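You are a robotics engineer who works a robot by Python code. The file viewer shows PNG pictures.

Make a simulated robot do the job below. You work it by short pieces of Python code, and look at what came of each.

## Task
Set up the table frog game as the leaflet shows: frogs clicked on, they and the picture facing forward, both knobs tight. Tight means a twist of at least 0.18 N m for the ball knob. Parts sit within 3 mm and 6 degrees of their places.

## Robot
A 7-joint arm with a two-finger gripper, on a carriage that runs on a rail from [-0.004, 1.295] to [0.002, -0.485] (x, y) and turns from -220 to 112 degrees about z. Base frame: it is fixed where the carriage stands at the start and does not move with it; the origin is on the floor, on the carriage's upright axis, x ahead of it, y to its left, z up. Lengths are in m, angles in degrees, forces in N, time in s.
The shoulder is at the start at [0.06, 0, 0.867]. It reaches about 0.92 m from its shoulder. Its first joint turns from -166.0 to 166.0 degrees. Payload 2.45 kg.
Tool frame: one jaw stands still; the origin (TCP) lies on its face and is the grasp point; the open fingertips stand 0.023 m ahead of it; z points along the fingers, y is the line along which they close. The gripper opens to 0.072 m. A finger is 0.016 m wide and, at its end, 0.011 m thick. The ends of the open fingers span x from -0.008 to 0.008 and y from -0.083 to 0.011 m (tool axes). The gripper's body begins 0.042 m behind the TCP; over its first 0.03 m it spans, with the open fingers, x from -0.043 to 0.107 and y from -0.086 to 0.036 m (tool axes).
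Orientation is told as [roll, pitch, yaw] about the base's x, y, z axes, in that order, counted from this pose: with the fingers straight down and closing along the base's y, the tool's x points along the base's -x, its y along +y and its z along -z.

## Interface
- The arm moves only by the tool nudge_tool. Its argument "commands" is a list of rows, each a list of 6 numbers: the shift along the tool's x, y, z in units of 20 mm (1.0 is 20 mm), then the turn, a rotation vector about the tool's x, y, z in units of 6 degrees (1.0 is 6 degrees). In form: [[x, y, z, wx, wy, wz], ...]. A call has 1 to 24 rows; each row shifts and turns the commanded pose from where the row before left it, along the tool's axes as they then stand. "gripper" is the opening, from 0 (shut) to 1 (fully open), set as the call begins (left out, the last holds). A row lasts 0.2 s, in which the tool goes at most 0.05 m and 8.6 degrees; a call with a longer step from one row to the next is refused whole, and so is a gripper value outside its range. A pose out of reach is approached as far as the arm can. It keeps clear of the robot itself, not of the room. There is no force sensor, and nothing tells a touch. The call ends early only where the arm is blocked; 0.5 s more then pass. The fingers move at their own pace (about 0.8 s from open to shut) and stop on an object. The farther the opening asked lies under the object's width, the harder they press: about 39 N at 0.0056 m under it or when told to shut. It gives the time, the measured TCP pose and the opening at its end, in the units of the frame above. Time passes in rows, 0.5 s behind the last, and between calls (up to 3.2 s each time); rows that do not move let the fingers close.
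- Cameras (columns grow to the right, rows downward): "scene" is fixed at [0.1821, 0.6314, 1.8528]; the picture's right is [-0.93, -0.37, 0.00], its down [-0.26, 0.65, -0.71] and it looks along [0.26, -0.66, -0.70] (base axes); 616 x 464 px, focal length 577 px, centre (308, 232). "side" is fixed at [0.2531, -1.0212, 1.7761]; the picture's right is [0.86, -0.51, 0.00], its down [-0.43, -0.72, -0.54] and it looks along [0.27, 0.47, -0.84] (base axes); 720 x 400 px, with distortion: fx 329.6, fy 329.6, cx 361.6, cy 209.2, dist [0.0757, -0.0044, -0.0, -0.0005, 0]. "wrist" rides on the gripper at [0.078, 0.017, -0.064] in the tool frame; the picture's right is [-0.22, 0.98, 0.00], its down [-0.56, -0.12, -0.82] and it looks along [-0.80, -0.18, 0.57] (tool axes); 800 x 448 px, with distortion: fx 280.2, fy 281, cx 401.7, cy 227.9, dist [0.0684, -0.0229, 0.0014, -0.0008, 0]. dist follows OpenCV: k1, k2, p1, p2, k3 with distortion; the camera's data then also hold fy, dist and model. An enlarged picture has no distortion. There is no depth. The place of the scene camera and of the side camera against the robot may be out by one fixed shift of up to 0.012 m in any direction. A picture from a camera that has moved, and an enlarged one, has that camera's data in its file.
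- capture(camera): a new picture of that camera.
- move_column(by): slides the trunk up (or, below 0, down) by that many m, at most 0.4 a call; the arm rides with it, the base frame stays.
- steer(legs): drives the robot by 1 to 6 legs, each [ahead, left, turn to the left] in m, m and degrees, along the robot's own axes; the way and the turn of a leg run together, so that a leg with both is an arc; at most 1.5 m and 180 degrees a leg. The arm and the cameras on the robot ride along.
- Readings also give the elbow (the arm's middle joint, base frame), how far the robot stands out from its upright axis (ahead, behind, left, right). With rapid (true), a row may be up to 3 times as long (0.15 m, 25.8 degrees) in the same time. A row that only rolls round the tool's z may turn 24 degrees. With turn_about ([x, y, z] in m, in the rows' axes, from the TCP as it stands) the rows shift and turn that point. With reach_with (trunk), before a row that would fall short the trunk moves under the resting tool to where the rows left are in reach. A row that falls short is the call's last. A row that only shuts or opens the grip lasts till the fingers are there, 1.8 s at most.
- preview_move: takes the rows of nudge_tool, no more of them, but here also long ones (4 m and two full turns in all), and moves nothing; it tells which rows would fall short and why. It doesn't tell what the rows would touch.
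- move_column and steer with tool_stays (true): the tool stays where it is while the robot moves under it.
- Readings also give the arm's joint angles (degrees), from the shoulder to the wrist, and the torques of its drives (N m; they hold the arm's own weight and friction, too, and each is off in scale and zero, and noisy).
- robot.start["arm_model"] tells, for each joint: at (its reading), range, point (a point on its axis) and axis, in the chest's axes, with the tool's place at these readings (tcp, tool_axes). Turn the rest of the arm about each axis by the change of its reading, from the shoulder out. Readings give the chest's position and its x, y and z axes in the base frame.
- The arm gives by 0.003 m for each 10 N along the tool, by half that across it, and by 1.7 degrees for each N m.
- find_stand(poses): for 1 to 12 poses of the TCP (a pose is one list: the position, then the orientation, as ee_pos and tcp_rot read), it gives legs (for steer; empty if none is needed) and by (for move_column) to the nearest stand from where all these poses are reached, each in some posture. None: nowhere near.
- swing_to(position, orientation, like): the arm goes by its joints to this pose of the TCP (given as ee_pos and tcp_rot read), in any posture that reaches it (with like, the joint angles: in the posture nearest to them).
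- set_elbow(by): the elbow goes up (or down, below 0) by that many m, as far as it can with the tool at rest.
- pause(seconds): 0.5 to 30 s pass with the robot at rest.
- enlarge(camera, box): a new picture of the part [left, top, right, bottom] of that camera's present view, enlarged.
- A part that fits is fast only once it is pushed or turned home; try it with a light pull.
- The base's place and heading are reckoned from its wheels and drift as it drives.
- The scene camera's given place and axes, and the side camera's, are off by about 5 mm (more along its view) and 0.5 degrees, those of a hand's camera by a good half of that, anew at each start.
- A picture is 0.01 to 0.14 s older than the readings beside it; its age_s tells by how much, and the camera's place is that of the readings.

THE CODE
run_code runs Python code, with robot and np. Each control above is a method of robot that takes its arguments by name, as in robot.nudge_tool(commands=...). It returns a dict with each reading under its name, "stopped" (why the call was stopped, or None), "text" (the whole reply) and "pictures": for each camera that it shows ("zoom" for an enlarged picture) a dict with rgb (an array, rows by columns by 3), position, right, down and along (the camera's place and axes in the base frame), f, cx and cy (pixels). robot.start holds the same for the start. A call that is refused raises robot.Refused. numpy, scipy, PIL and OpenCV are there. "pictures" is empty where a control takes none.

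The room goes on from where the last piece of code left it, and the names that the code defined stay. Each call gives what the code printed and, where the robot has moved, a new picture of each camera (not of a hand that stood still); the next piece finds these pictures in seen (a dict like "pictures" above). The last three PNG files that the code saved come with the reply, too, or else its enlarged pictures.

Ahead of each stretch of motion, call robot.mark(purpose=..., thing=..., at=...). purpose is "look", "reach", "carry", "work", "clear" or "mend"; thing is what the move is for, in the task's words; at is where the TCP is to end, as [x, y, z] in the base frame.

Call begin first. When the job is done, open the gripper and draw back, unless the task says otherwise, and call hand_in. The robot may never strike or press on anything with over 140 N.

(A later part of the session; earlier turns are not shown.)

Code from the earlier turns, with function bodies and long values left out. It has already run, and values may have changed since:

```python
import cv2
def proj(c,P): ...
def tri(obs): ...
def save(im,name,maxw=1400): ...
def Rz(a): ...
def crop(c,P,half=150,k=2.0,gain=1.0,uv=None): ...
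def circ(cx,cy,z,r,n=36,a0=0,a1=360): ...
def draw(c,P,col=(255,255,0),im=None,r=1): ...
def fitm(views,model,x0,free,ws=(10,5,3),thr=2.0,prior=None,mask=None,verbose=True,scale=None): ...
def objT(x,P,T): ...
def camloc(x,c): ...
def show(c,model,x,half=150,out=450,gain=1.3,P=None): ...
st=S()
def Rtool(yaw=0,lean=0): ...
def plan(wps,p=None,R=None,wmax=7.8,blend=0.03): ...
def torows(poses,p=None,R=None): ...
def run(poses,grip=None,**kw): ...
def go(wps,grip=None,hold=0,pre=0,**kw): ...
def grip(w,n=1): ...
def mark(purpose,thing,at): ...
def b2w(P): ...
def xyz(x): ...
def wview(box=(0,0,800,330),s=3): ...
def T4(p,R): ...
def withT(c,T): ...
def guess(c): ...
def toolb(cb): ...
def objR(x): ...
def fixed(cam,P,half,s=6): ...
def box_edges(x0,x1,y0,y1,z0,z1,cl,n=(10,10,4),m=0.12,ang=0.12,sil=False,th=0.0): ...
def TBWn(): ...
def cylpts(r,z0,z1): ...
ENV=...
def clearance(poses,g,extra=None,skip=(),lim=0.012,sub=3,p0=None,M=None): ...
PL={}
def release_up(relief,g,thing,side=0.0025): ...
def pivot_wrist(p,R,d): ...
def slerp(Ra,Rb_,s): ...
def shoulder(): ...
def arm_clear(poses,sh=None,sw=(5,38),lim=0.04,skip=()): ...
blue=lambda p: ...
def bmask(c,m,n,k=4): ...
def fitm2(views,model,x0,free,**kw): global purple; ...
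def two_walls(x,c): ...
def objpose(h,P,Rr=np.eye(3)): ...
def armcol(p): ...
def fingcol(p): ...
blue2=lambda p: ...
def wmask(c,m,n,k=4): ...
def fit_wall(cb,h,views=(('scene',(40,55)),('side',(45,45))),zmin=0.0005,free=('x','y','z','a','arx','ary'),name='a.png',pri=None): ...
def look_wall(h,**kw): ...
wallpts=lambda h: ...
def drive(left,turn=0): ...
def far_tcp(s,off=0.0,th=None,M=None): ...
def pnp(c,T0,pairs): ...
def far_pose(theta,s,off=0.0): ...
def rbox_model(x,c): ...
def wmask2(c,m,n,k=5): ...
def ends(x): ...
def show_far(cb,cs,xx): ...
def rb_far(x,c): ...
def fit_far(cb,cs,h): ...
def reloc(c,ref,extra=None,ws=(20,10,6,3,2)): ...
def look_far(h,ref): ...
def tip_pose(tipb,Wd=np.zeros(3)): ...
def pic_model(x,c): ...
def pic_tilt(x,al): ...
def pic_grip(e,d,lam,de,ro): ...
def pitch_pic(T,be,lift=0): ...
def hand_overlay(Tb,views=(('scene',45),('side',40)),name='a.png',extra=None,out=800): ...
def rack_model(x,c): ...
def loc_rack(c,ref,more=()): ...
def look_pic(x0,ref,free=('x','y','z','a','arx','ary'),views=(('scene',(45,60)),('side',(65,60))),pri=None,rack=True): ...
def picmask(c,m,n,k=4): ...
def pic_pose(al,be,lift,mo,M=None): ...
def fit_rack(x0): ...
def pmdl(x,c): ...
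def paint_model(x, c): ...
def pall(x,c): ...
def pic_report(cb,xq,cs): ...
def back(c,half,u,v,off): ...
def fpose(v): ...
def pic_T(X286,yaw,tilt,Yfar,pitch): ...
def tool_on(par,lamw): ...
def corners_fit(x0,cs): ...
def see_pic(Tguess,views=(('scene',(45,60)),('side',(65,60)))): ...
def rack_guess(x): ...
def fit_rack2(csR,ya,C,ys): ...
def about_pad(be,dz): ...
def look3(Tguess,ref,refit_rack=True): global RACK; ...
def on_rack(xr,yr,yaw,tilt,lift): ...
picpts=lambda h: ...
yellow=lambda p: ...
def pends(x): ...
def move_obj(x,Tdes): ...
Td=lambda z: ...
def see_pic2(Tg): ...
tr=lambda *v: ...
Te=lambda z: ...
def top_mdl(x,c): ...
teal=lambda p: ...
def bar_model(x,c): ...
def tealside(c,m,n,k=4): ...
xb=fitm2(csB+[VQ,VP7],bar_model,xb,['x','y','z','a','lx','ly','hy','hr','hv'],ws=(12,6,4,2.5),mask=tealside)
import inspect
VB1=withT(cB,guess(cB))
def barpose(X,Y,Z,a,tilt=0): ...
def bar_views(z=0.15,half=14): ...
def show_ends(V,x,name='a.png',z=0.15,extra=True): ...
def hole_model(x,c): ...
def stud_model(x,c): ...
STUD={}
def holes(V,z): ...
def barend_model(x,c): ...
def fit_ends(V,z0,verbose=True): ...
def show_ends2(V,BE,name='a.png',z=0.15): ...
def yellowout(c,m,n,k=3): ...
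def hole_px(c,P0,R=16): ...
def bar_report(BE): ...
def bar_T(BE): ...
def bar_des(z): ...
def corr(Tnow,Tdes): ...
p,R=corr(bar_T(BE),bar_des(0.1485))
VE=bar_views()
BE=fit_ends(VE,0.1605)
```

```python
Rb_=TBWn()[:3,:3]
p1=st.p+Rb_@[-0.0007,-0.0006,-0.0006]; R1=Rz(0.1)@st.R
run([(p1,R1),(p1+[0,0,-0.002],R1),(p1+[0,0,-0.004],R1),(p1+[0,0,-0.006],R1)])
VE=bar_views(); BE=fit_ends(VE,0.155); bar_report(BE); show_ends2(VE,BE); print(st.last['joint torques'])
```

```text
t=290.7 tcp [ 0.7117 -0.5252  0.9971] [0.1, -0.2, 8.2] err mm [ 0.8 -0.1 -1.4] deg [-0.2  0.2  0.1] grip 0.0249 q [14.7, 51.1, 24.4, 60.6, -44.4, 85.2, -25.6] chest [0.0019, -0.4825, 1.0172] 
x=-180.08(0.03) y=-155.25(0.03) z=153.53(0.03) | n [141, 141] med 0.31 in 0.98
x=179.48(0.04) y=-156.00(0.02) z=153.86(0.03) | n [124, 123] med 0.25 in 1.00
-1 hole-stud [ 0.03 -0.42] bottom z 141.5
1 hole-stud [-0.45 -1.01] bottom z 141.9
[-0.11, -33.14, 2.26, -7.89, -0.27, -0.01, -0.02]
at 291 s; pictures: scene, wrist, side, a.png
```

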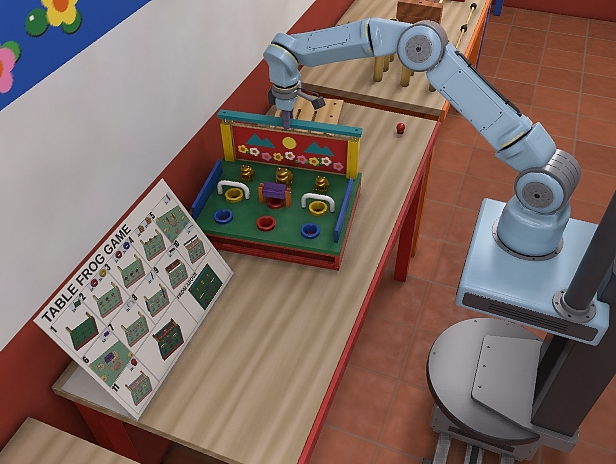

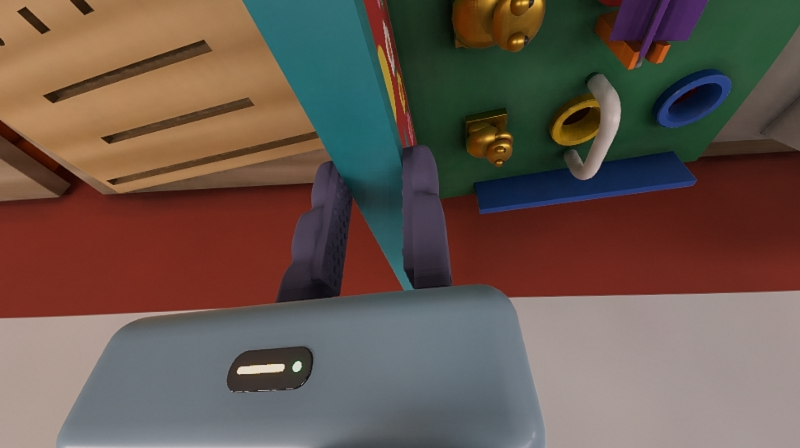

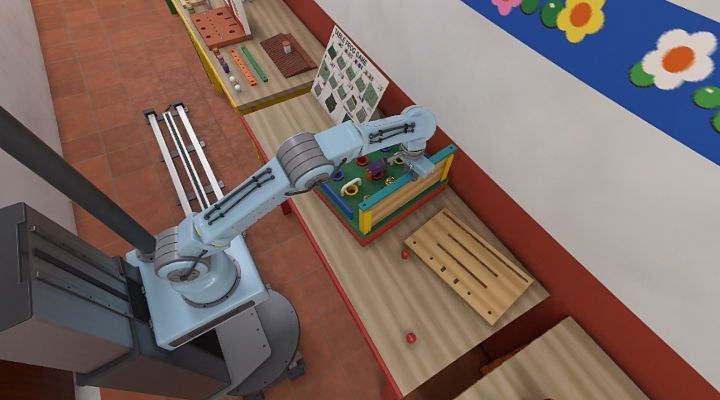

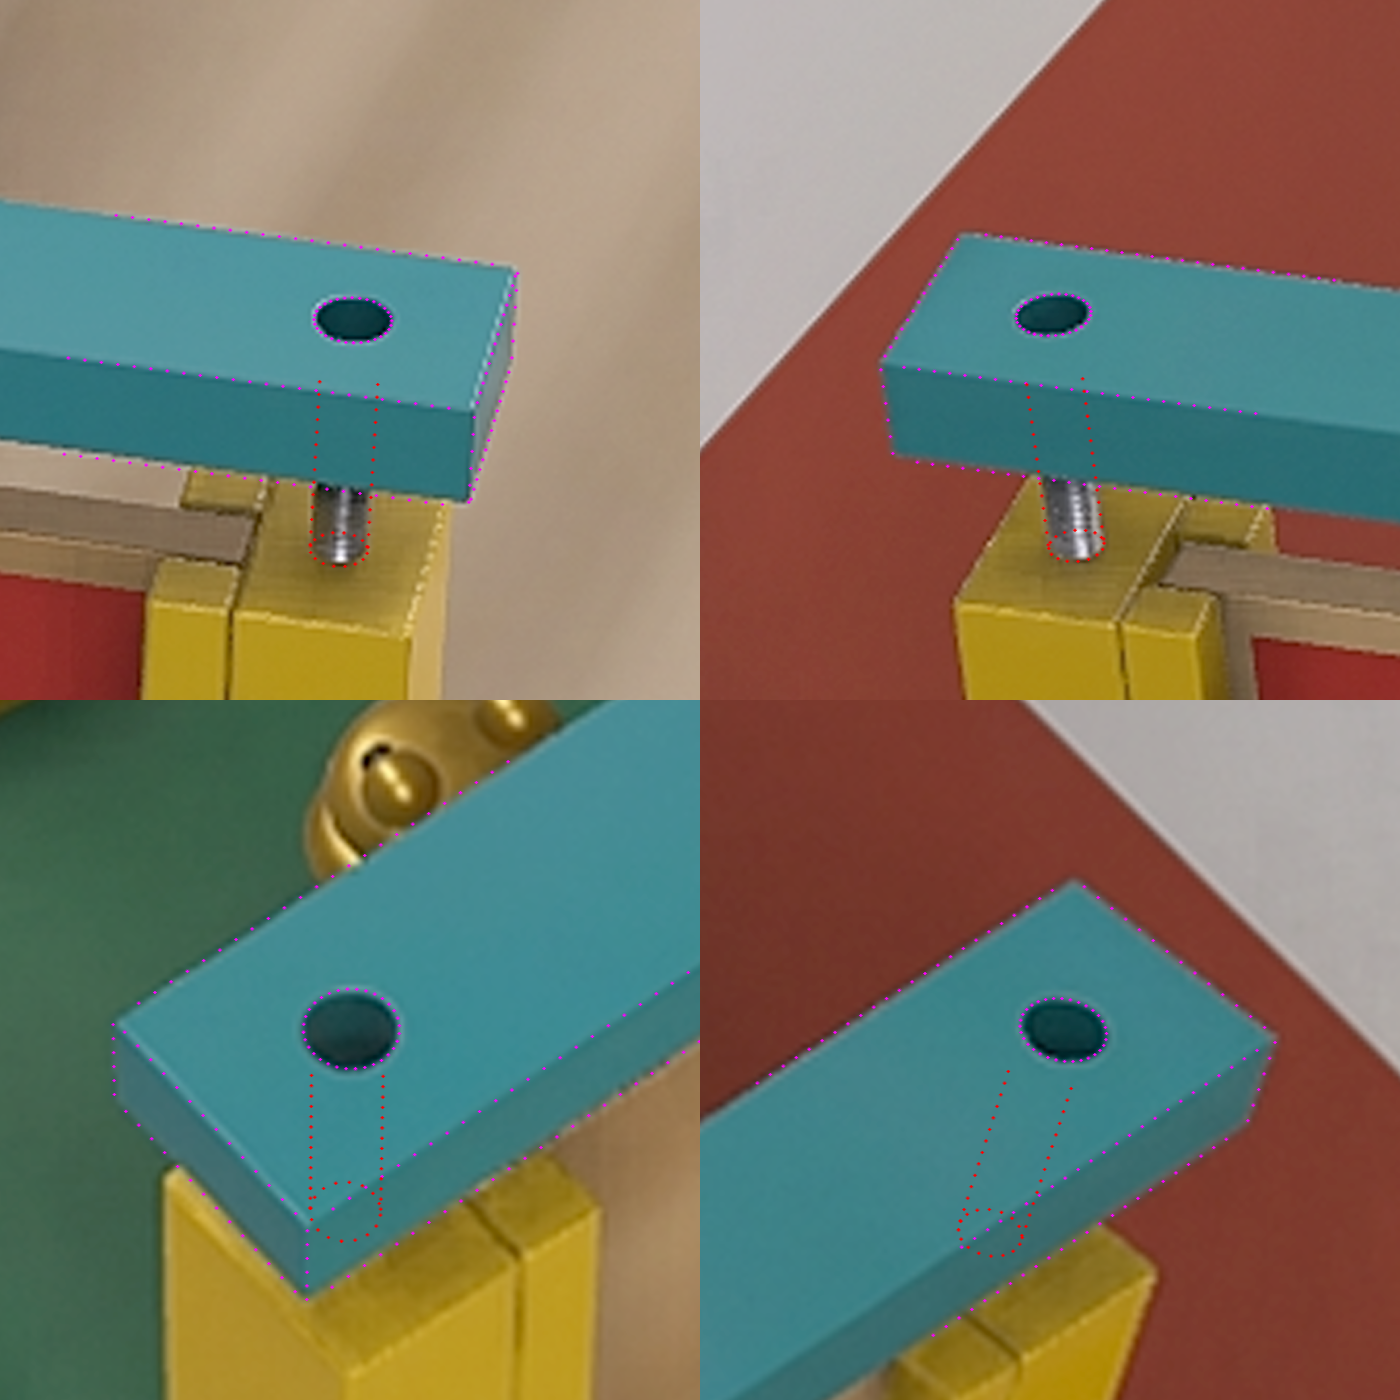

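```python
p1=st.p+Rb_@[0.0001,0.0006,-0.019]
mark('carry','teal top bar',p1)
go([(st.p+Rb_@[0.0001,0.0006,-0.003],st.R,0.004,0.001),(p1,st.R,0.004)])
VE=bar_views(z=0.14); BE=fit_ends(VE,0.137); bar_report(BE); show_ends2(VE,BE,z=0.14); print(st.last['joint torques'])
```

```text
t=292.0 tcp [ 0.7126 -0.5237  0.9811] [0.1, -0.3, 8.4] err mm [1.7 0.8 1.6] deg [-0.2  0.1 -0.1] grip 0.0249 q [14.7, 52.0, 24.3, 62.0, -43.8, 82.4, -24.0] chest [0.0015, -0.4825, 1.0174] 
x=-179.98(0.04) y=-154.65(0.03) z=136.78(0.04) | n [136, 128] med 0.35 in 0.92
x=179.66(0.04) y=-155.15(0.03) z=136.84(0.03) | n [110, 111] med 0.26 in 0.90
-1 hole-stud [0.12 0.18] bottom z 124.8
1 hole-stud [-0.27 -0.16] bottom z 124.8
[-0.29, -29.32, 1.8, -6.46, -0.15, -0.27, 0.12]
at 292 s; pictures: scene, wrist, side, a.png
```

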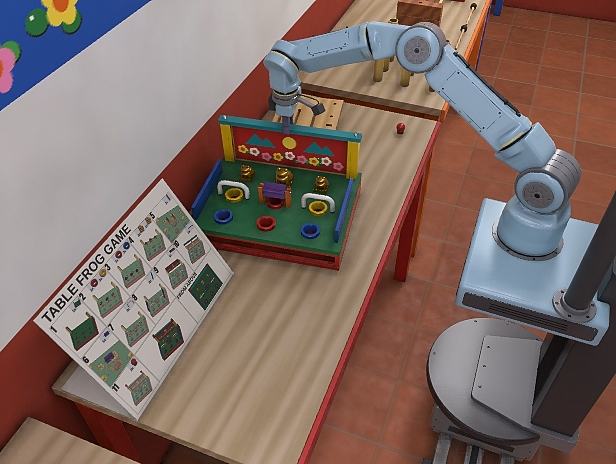

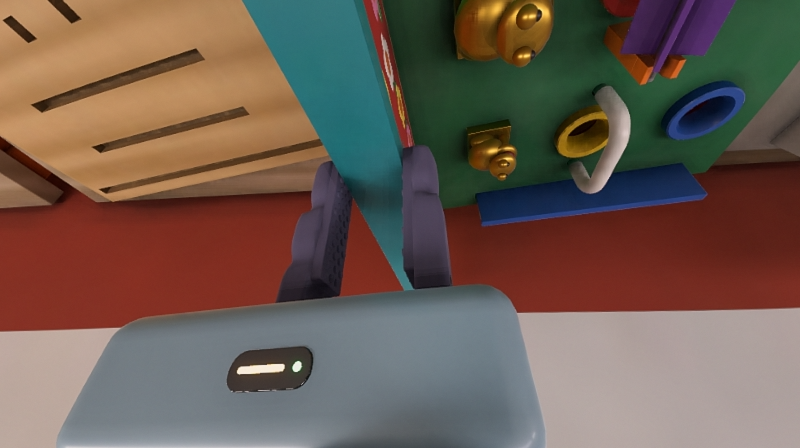

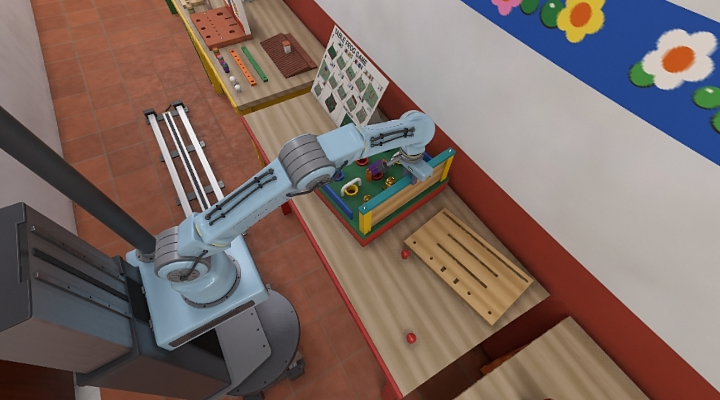

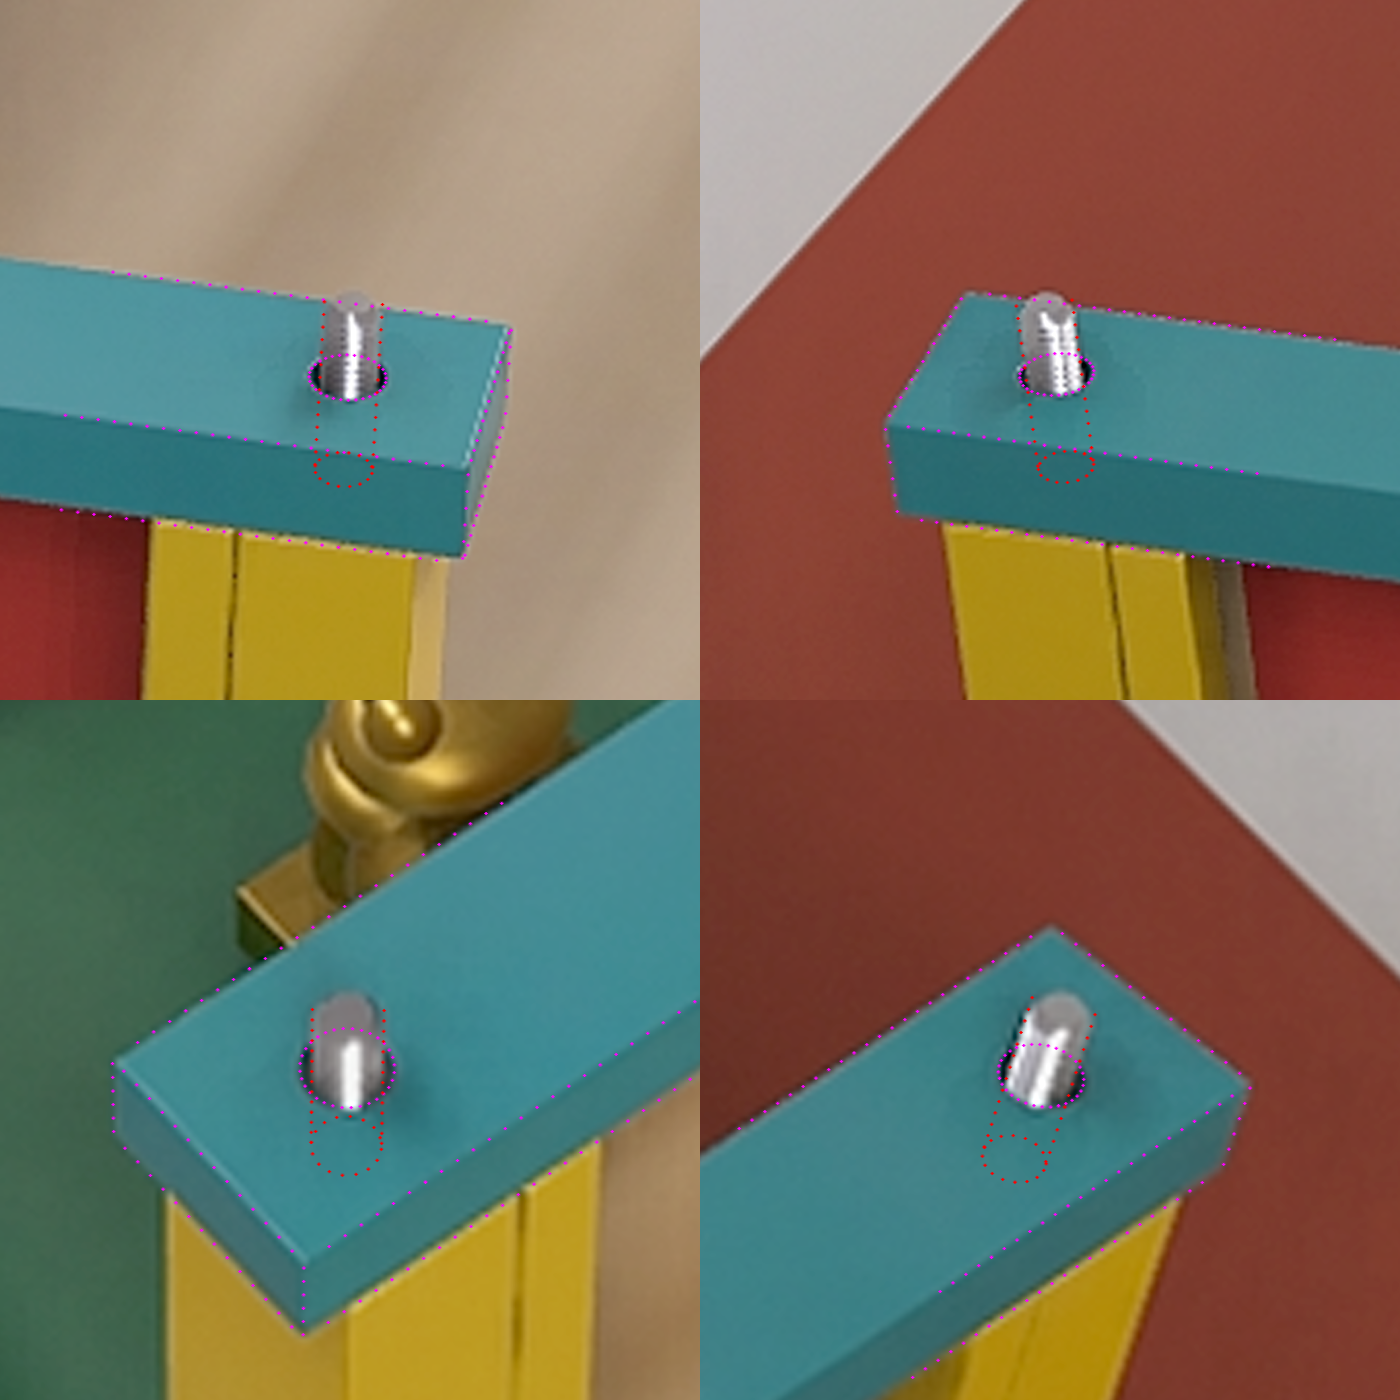

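```python
ENV['bar']=(-0.195,0.195,-0.168,-0.142,0.125,0.137)
ims=[]
for P in ([-0.2747,-0.4902,-0.052],[-0.1088,-0.2861,-0.052]):
    for v in ('scene','side'):
        c=fixed(v,P,12,6); 
        if v=='scene' and P[0]>-0.2: cc=crop(VB1,P,70,250/70,1.6)
        else: cc=crop(c,P,55,250/55,1.4)
        ims.append(cv2.resize(cc['rgb'],(500,500)))
r=robot.enlarge(camera='scene',box=[105,355,175,415]); lf=cv2.resize(r['pictures']['zoom']['rgb'],(1160,1000))
save(np.hstack([np.vstack([np.hstack(ims[:2]),np.hstack(ims[2:])]),lf]),'a.png',2000)
print(robot.start['arm_model']); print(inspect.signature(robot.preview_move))
```

```text
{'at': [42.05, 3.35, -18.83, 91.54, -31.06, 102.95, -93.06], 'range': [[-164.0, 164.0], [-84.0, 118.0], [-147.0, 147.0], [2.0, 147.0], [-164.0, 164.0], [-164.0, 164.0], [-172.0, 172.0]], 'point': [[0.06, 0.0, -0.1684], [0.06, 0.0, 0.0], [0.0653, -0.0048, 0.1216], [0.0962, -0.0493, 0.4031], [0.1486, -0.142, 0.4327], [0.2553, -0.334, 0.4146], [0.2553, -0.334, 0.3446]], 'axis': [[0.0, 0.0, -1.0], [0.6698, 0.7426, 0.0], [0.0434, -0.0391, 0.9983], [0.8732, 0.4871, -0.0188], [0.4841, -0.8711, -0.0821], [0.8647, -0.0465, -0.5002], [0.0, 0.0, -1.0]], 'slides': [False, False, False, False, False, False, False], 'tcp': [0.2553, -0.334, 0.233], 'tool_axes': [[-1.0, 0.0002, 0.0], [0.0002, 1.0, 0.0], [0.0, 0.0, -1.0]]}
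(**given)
at 292 s; pictures: a.png
```

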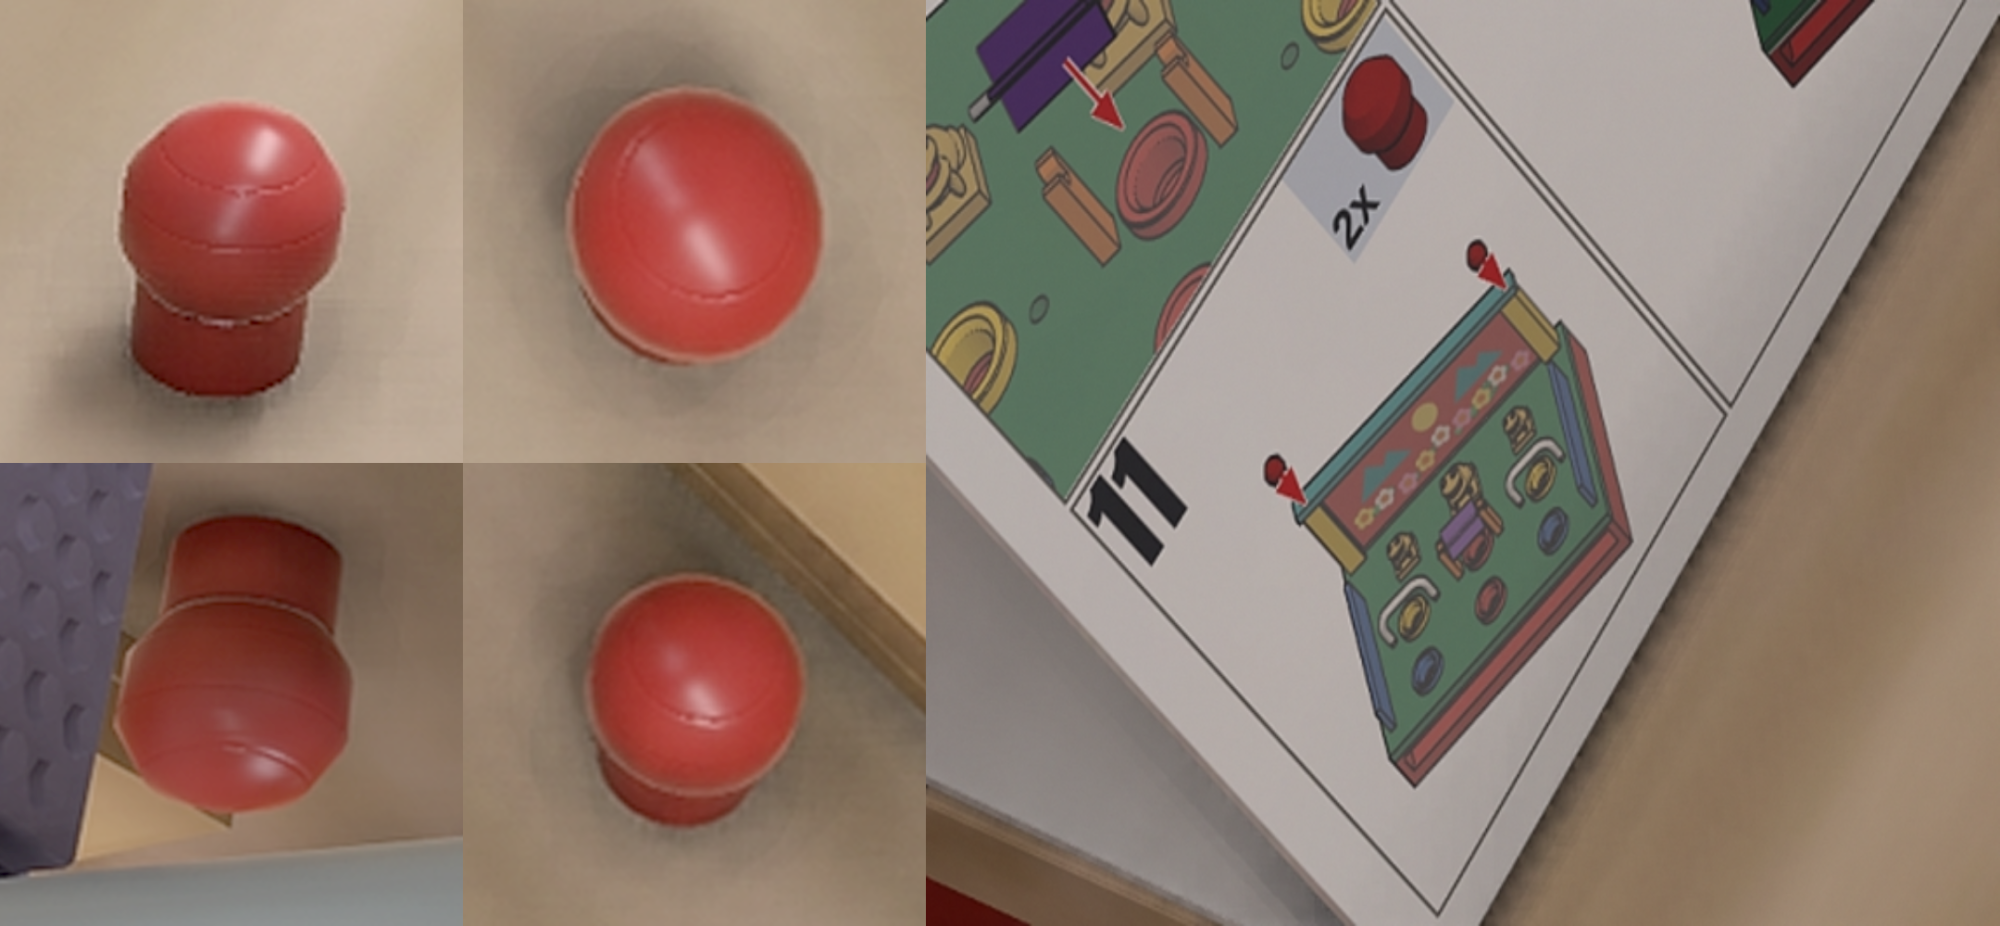

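```python
def knob_model(x,c):
    cl=camloc(x,c); cr=np.hypot(cl[0],cl[1]); pc=np.arctan2(cl[1],cl[0])
    prof=[(0,0),(x['r0'],0),(x['r0'],x['z1']),(x['r1'],x['z2']),(x['r1'],x['z3']),(x['r2'],x['z4']),(0,x['z5'])]
    Ps,Ts,Vs=[],[],[]; N=[]
    for (ra,za),(rb,zb) in zip(prof[:-1],prof[1:]):
        n=np.array([zb-za,ra-rb]); N.append(n/np.linalg.norm(n))
    face=lambda n,r,z,ph: n[0]*(cr*np.cos(ph-pc)-r)+n[1]*(cl[2]-z)
    for i in range(1,6):
        r,z=prof[i]; ph=pc+np.radians(np.arange(0,360,8)+4.)
        f0,f1=face(N[i-1],r,z,ph)>0,face(N[i],r,z,ph)>0
        Ps.append(np.c_[r*np.cos(ph),r*np.sin(ph),z+0*ph]); Ts.append(np.c_[-np.sin(ph),np.cos(ph),0*ph]); Vs.append((f0^f1)&(i!=2))
    for i in range(1,6):
        (ra,za),(rb,zb)=prof[i],prof[i+1]; n=N[i]; k=(ra-n[1]*(cl[2]-za)/n[0])/cr; ok=abs(k)<0.98; d=np.arccos(np.clip(k,-1,1))
        for sg in (-1,1):
            ph=pc+sg*d; t=np.linspace(0.15,0.85,{1:7,2:5,3:3,4:5,5:4}[i]); r=ra+(rb-ra)*t; z=za+(zb-za)*t
            Ps.append(np.c_[r*np.cos(ph),r*np.sin(ph),z]); tt=np.array([(rb-ra)*np.cos(ph),(rb-ra)*np.sin(ph),zb-za]); Ts.append(np.tile(tt/np.linalg.norm(tt),(len(t),1))); Vs.append(np.full(len(t),ok))
    P,T,V=np.vstack(Ps),np.vstack(Ts),np.concatenate(Vs)
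    cen=np.array([0,0,(x['z2']+x['z3'])/2]); u=cl-P; u/=np.linalg.norm(u,axis=1,keepdims=True); w=cen-P; tt=(w*u).sum(1); dd=np.linalg.norm(w-u*tt[:,None],axis=1)
    V&=~((P[:,2]<x['z1']-1e-5)&(tt>0)&(dd<x['r1']+0.0007))
    return objT(x,P,T)+(V,)
def redc(p): return (p[:,0]>1.7*p[:,1])&(p[:,0]>1.7*p[:,2])
KS=dict(r0=0.010,z1=0.012,r1=0.013,z2=0.019,z3=0.024,r2=0.009,z4=0.031,z5=0.034,a=0.,arx=0.,ary=0.)
k1v=[fixed(v,[-0.2747,-0.4902,-0.052],12,6) for v in ('scene','side')]
K1=fitm2(k1v,knob_model,dict(KS,x=-0.2747,y=-0.4902,z=-0.070),['x','y','z'],ws=(8,5,3))
K1=fitm2(k1v,knob_model,K1,['x','y','z','r0','r1','z1','z2','z3','r2','z4','z5'],ws=(4,3,2),prior=dict(z1=.002,z2=.002,z3=.002,z4=.002,z5=.002,r2=.002))
K2w=fitm2([VB1],knob_model,dict(K1,x=-0.1098,y=-0.2861,z=-0.070),['x','y','z'],ws=(8,5,3))
K2w=fitm2([VB1],knob_model,K2w,['x','y','z','r0','z1','z2','z3','r2','z4','z5'],ws=(4,3,2),prior=dict(z1=.002,z2=.002,z3=.002,z4=.002,z5=.002,r2=.002))
k2v=[fixed('side',[-0.1088,-0.2861,-0.052],12,6)]
K2=fitm2(k2v,knob_model,dict(K1,x=-0.1088,y=-0.2861),['x','y'],ws=(8,5,3))
save(np.hstack([show(c,knob_model,x,h,500,1.4,xyz(x)+[0,0,0.017]) for c,x,h in ((k1v[0],K1,55),(k1v[1],K1,55),(VB1,K2w,70),(k2v[0],K2,55))]),'a.png',2000)
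```

```text
x=-275.11(0.12) y=-489.63(0.15) z=-69.86(0.20) | n [85, 63] med 0.83 in 0.61
x=-274.50(0.02) y=-490.00(0.03) z=-69.80(0.07) r0=10.76(0.04) r1=13.53(0.03) z1=10.27(0.28) z2=17.76(0.25) z3=23.77(0.19) r2=10.54(0.15) z4=29.57(0.16) z5=34.00(0.60) | n [89, 62] med 0.15 in 0.98
x=-110.47(0.40) y=-286.90(0.56) z=-70.46(0.34) | n [88] med 0.51 in 0.92
x=-110.75(0.57) y=-287.09(0.75) z=-70.61(0.52) r0=10.40(0.06) z1=11.21(0.22) z2=17.36(0.23) z3=23.95(0.25) r2=10.11(0.14) z4=30.07(0.17) z5=35.33(0.23) | n [86] med 0.19 in 0.94
x=-109.05(0.05) y=-286.09(0.05) | n [73] med 0.25 in 0.89
at 292 s; pictures: a.png
```

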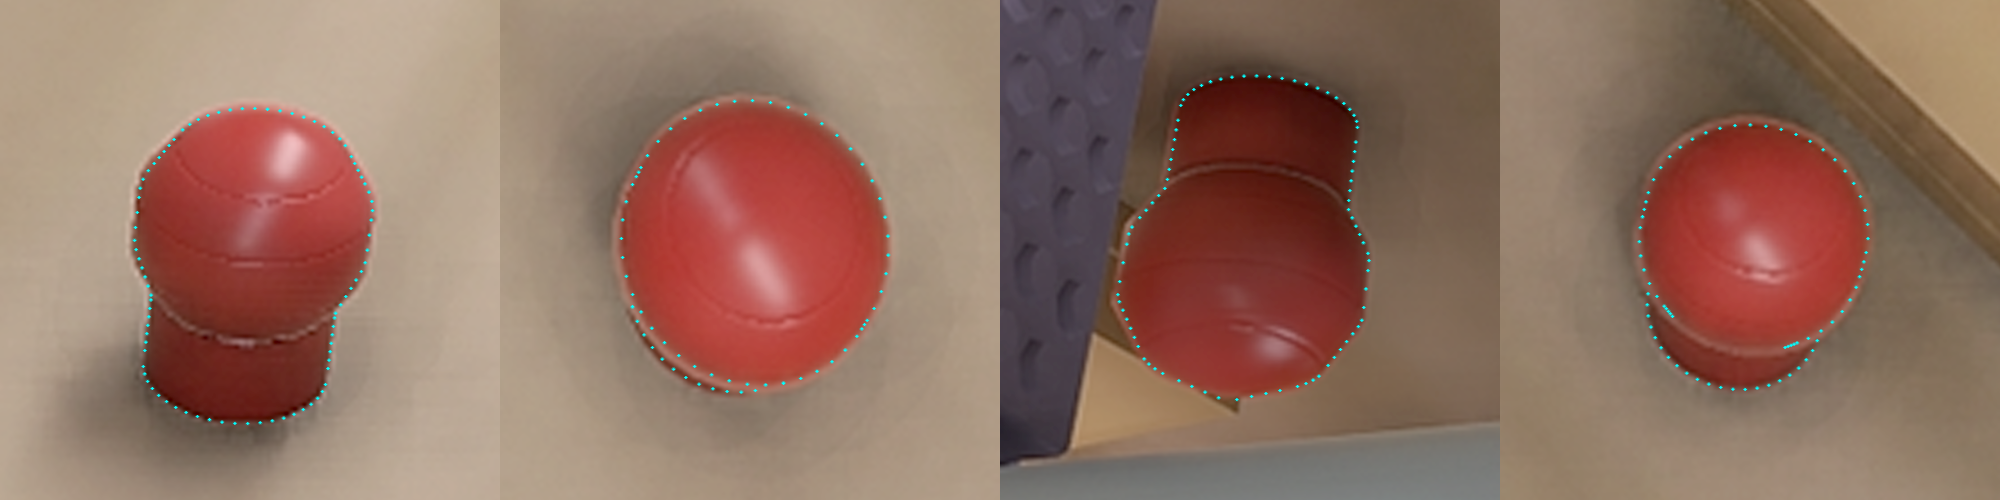

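```python
KS=dict(r0=0.0107,z1=0.0112,r1=0.0138,z2=0.0176,z3=0.024,r2=0.0104,z4=0.030,z5=0.0353,a=0.,arx=0.,ary=0.)
ZC=0.021
def ball_tcp(Cw,R,bz=0.012,by=-0.015): return Cw-R@[0,by,bz]
C1=b2w(np.array([K1['x'],K1['y'],-0.070+ZC]))
Rk=Rtool(115,0); g1=ball_tcp(C1,Rk,by=-0.019); hov=g1+[0,0,0.036]
p0=st.p+[0,0,0.0025]; p1=p0+st.R[:,1]*0.003
wps=[(p1,st.R,0.004,0.001),(p1+[0,0,0.04],st.R,0.022,0.018),((p1+hov)/2*[1,1,0]+[0,0,p1[2]+0.0],slerp(st.R,Rk,0.55),0.045,0.07),(hov+[0,0,0.05],Rk,0.045,0.04),(hov,Rk,0.025)]
ps=plan(wps,p=p0,R=st.R)
b=clearance(ps,0.038,p0=(p0,st.R),lim=0.025); arm_clear(ps)
t=robot.preview_move(commands=torows(ps[:24],p0,st.R))['text']; print(t[:300])
assert 'every row' in t and all(v[0]>0.008 or v[1]<=3 for v in b.values())
release_up(0.0025,0.038,'teal top bar')
mark('reach','red ball knob',hov); run(ps)
def kview(box=(150,0,650,330),s=3):
    c=wview(box,s); V=withT(c,guess(c))
    for k in ('cmd','meas','q','g'): V[k]=c[k]
    return V
VK1=kview()
x=fitm2([VK1],knob_model,dict(KS,x=K1['x'],y=K1['y'],z=-0.070),['x','y','z'],ws=(24,12,6,3),mask=lambda c,m,n:~fingmask(c,m,n)) if 'fingmask' in globals() else fitm([VK1],knob_model,dict(KS,x=K1['x'],y=K1['y'],z=-0.070),['x','y','z'],ws=(24,12,6,3))
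print('ball in tool',(np.linalg.inv(toolb(VK1))@np.r_[xyz(x)+[0,0,ZC],1]*1000).round(1))
save(show(VK1,knob_model,x,260,900,1.4,xyz(x)+[0,0,0.017]),'a.png')
print(st.last['joints allow a turn about the tool\'s z of'])
```

```text
clearance: fix-bar -1.5@1, fix-panel 9.5@1, fix-knob1 10.0@20, mov-knob1 10.5@20, mov-bar 11.8@2, mov-panel 21.8@1 | rows 20
arm: all > 40 mm | max wrist 0.6717
every row is in reach
t=292.4 tcp [ 0.7127 -0.5237  0.9812] [0.1, -0.3, 8.4] err mm [ 1.8  0.8 -0.8] deg [-0.2  0.1 -0.1] grip 0.0249 q [14.8, 51.9, 24.3, 62.1, -43.8, 82.4, -24.0] chest [0.0019, -0.4826, 1.0172] 
t=293.0 tcp [ 0.7126 -0.5237  0.9816] [-0.1, -0.2, 8.1] err mm [ 1.7  0.8 -0.4] deg [0.  0.2 0.2] grip 0.0378 q [14.7, 51.9, 24.3, 62.0, -43.8, 82.5, -24.1] chest [0.0018, -0.4825, 1.0173] 
t=297.4 tcp [ 0.4748 -0.9143  0.8248] [-0.2, -0.3, 115.0] err mm [ 1.1  1.1 -3.2] deg [ 0.2 -0.3  0. ] grip 0.0378 q [67.7, 60.8, 38.0, 83.5, -59.3, 59.7, -147.4] chest [0.0018, -0.4826, 1.017] 
x=-276.87(0.04) y=-488.52(0.17) z=-70.52(0.23) | n [83] med 0.69 in 0.78
ball in tool [  -1.7  -15.7   45.4 1000. ]
[360.0, -30.0]
at 297 s; pictures: scene, wrist, side, a.png
```

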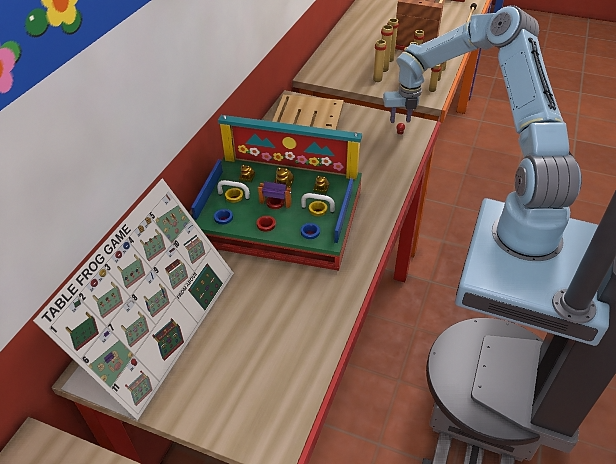

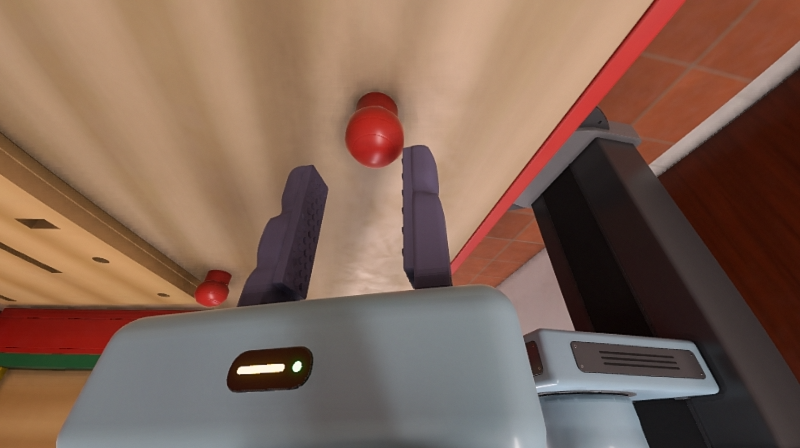

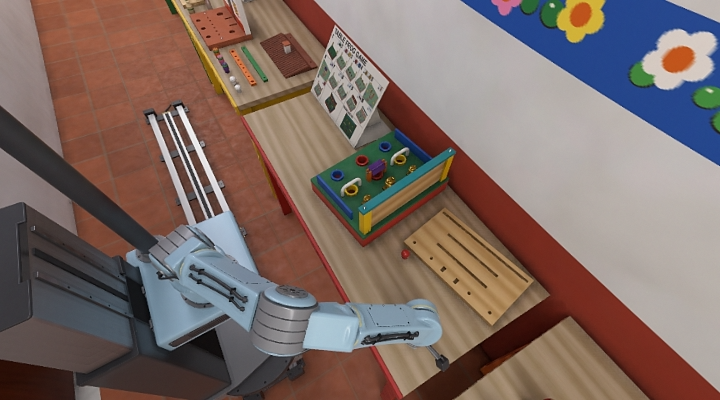

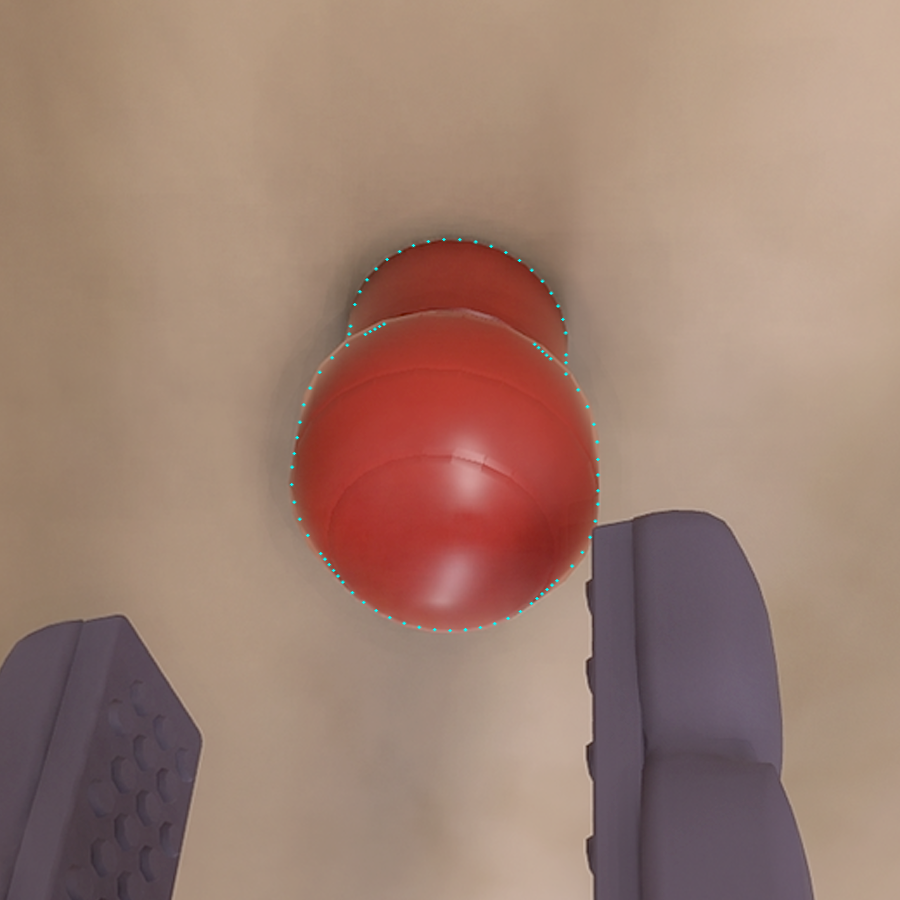

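```python
def ball_in_tool(V,x): return (np.linalg.inv(toolb(V))@np.r_[xyz(x)+objR(x)@[0,0,ZC],1])[:3]
bt=ball_in_tool(VK1,x); xk=x
pg=st.p+st.R@(bt-[0,-0.0162,0.0115])
mark('reach','red ball knob',pg)
yv=st.R[:,1]
go([(pg+yv*0.002+[0,0,0.02],st.R,0.012,0.005),(pg+yv*0.002+[0,0,0.003],st.R,0.009,0.002),(pg,st.R,0.005)])
VK2=kview(); x=fitm([VK2],knob_model,xk,['x','y','z'],ws=(24,12,6,3))
print('ball in tool',(ball_in_tool(VK2,x)*1000).round(1))
save(show(VK2,knob_model,x,300,900,1.4,xyz(x)+[0,0,0.017]),'a.png')
```

```text
t=298.8 tcp [ 0.4737 -0.9126  0.7928] [-0.2, -0.3, 115.0] err mm [ 1.2  1.5 -1.3] deg [ 0.2 -0.3  0. ] grip 0.0378 q [67.5, 64.0, 37.3, 83.6, -61.3, 56.8, -144.7] chest [0.0018, -0.4826, 1.0172] 
x=-275.92(0.05) y=-487.47(0.18) z=-69.74(0.19) | n [81] med 0.82 in 0.74
ball in tool [ -0.7 -16.7  12.8]
at 299 s; pictures: scene, wrist, side, a.png
```

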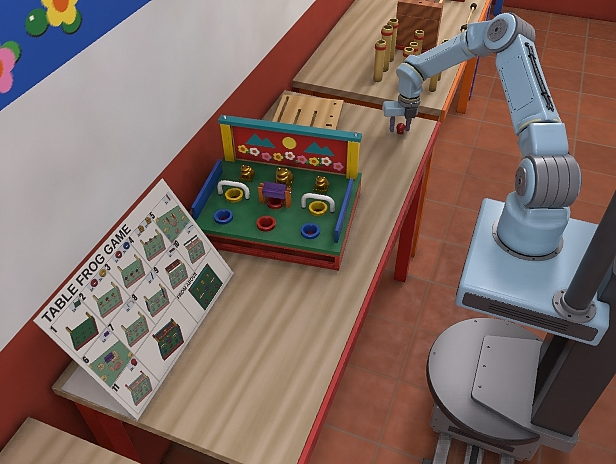

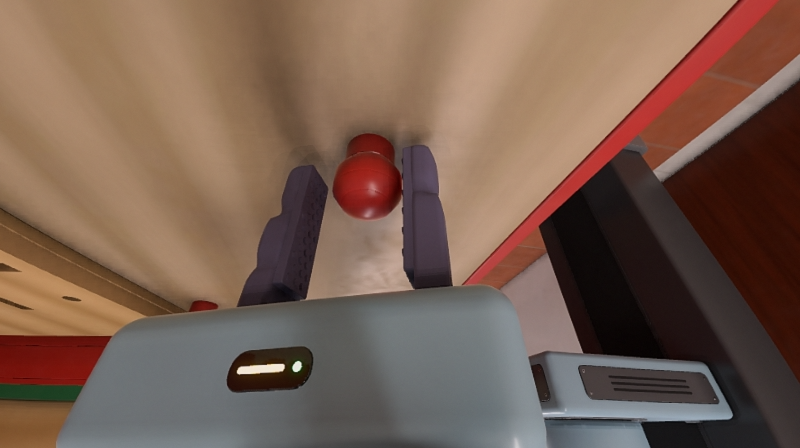

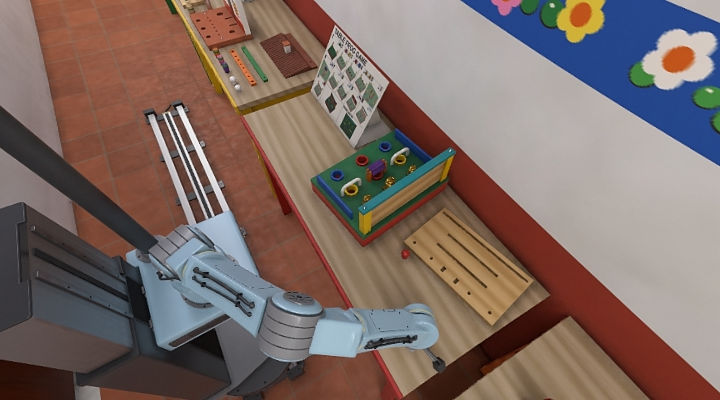

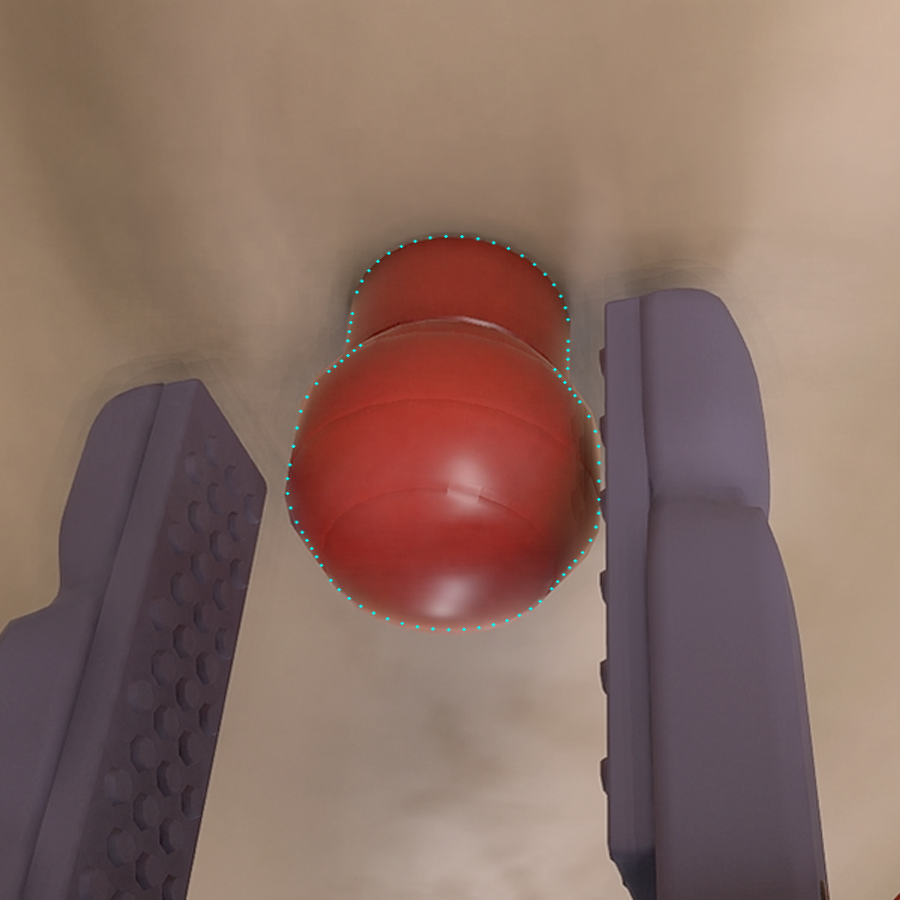

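```python
p=st.p+st.R@[-0.0005,-0.0022,0.0005]
run([(p,st.R)]); grip(0.025)
VK3=kview(); xk3=fitm([VK3],knob_model,x,['x','y','z'],ws=(12,6,3))
xk3=fitm([VK3],knob_model,xk3,['x','y','z','arx','ary'],ws=(6,3))
print('ball in tool',(ball_in_tool(VK3,xk3)*1000).round(1)); print(st.last['joint torques'])
save(show(VK3,knob_model,xk3,300,900,1.4,xyz(x)+[0,0,0.017]),'a.png')
```

```text
t=299.3 tcp [ 0.4748 -0.9113  0.7923] [-0.2, -0.3, 115.0] err mm [ 0.5  1.4 -1.3] deg [ 0.2 -0.3  0. ] grip 0.0378 q [67.3, 64.0, 37.3, 83.6, -61.2, 56.8, -144.4] chest [0.0018, -0.4825, 1.0172] 
t=300.0 tcp [ 0.4747 -0.9114  0.7923] [-0.2, -0.3, 115.0] err mm [ 0.4  1.3 -1.3] deg [ 0.2 -0.3  0. ] grip 0.0268 q [67.3, 64.0, 37.3, 83.6, -61.2, 56.8, -144.4] chest [0.0018, -0.4826, 1.0172] 
x=-276.31(0.03) y=-489.48(0.11) z=-70.10(0.12) | n [69] med 0.51 in 0.83
x=-276.27(0.06) y=-489.56(0.12) z=-69.92(0.16) arx=0.37(0.40) ary=-0.28(0.24) | n [72] med 0.56 in 0.79
ball in tool [  0.4 -14.6  12.4]
[-0.06, -31.71, 4.64, -5.2, 0.06, -0.04, -0.02]
at 300 s; pictures: scene, wrist, side, a.png
```

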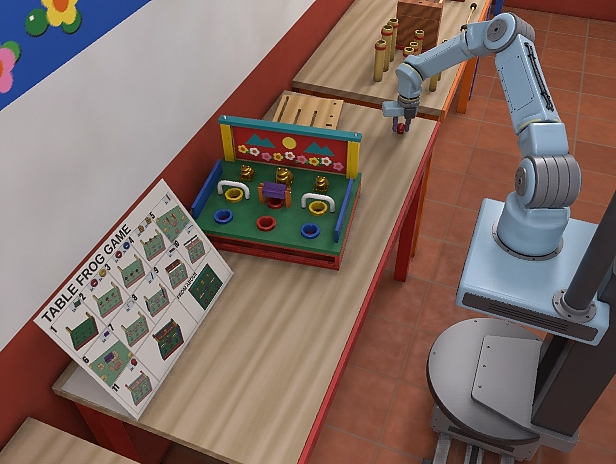

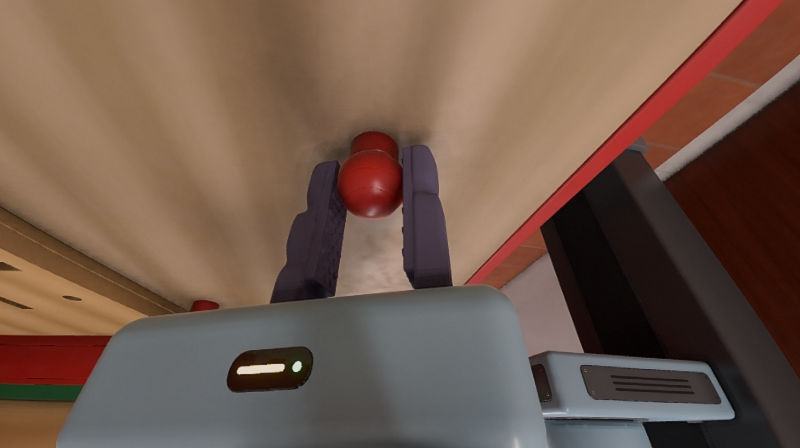

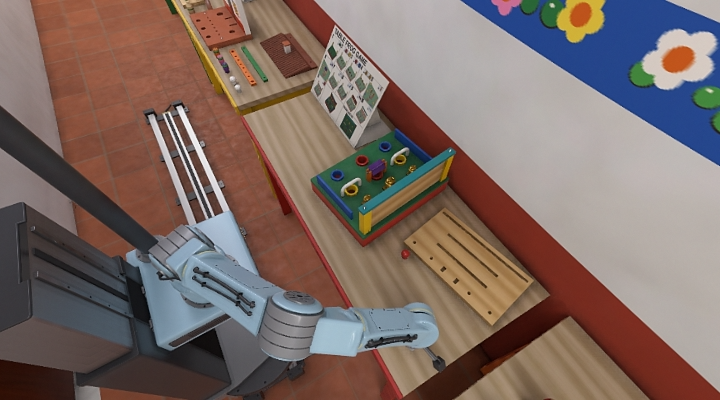

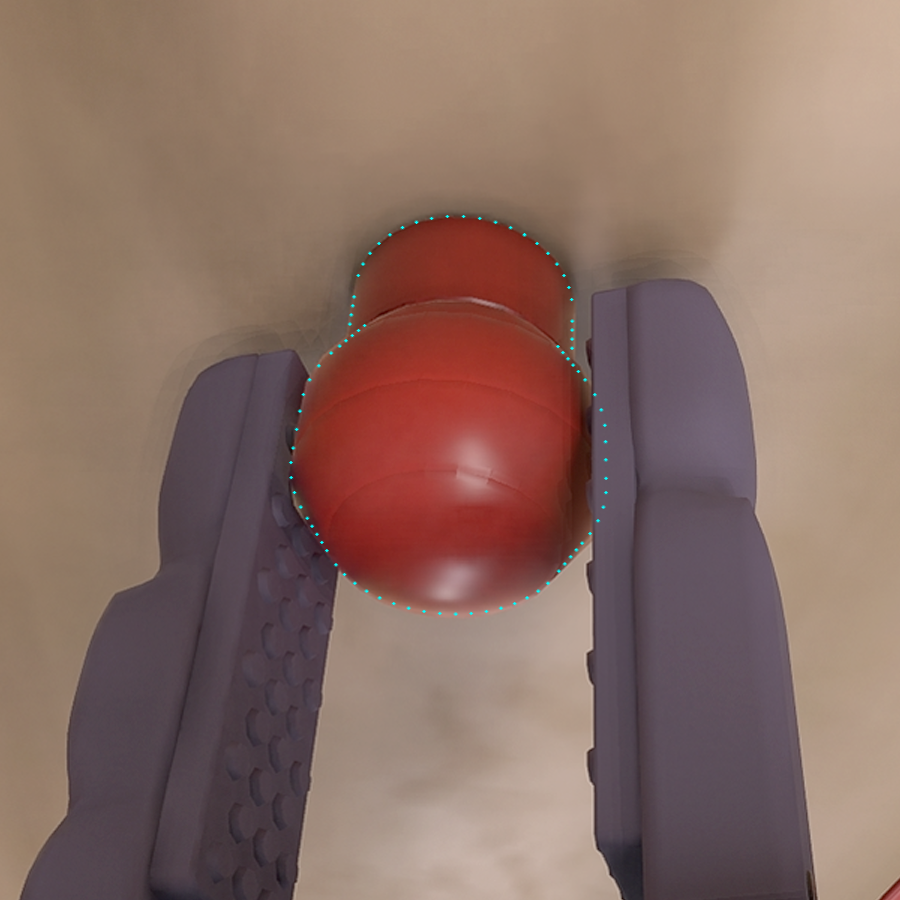

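```python
BT=np.array([0.0,-0.014,0.0124])
SL=np.array([STUD[-1]['x'],STUD[-1]['y'],0]); SR=np.array([STUD[1]['x'],STUD[1]['y'],0])
Rk=Rtool(138,0); pH=b2w(SL+[0,0,0.160+ZC])-Rk@BT
knobpts=np.vstack([cylpts(0.0107,0.010,0.021),cylpts(0.014,-0.014,0.010)])+BT
wps=[(st.p+[0,0,0.05],st.R,0.03,0.04),(st.p*0.45+pH*0.55+[0,-0.02,0.11],slerp(st.R,Rk,0.6),0.045,0.08),(pH+[0,0,0.022],Rk,0.04,0.02),(pH,Rk,0.015)]
ps=plan(wps)
b=clearance(ps,0.027,knobpts,skip=('knob1',),lim=0.03); arm_clear(ps)
t=robot.preview_move(commands=torows(ps[:24]))['text']; print(t[:300])
assert 'every row' in t and all(v[0]>0.008 or v[1]<=1 for v in b.values())
mark('carry','red ball knob',pH); run(ps); ENV.pop('knob1')
print(st.last['joints allow a turn about the tool\'s z of'],st.last['joint torques'])
VK4=kview((100,0,700,330))
def two_fixed(P,half=14): return [fixed('scene',P,half,6),fixed('side',P,half*0.8,6)]
FV=two_fixed(SL+[0,0,0.16],16)
save(np.hstack([cv2.resize(crop(c,SL+[0,0,0.16],h,350/h,1.3)['rgb'],(700,700)) for c,h in zip([VK4]+FV,(330,95,75))]),'a.png',2100)
```

```text
clearance: held-table 6.0@1, held-studR 13.9@14, fix-table 16.4@1, mov-table 16.4@1, held-bar 23.0@14, fix-studR 24.5@14, mov-studR 24.9@14 | rows 14
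arm: all > 40 mm | max wrist 0.5965
every row is in reach
t=303.2 tcp [ 0.5276 -0.5725  1.0208] [0.0, -0.2, 137.7] err mm [ 1.2 -0.  -1.6] deg [ 0.  -0.2  0.3] grip 0.0268 q [50.2, 34.1, 56.4, 104.9, -51.9, 69.6, -137.7] chest [0.0019, -0.4826, 1.0172] 
[360.0, -40.0] [0.46, -21.01, 4.21, -6.59, 0.15, -0.16, -0.02]
at 303 s; pictures: scene, wrist, side
```

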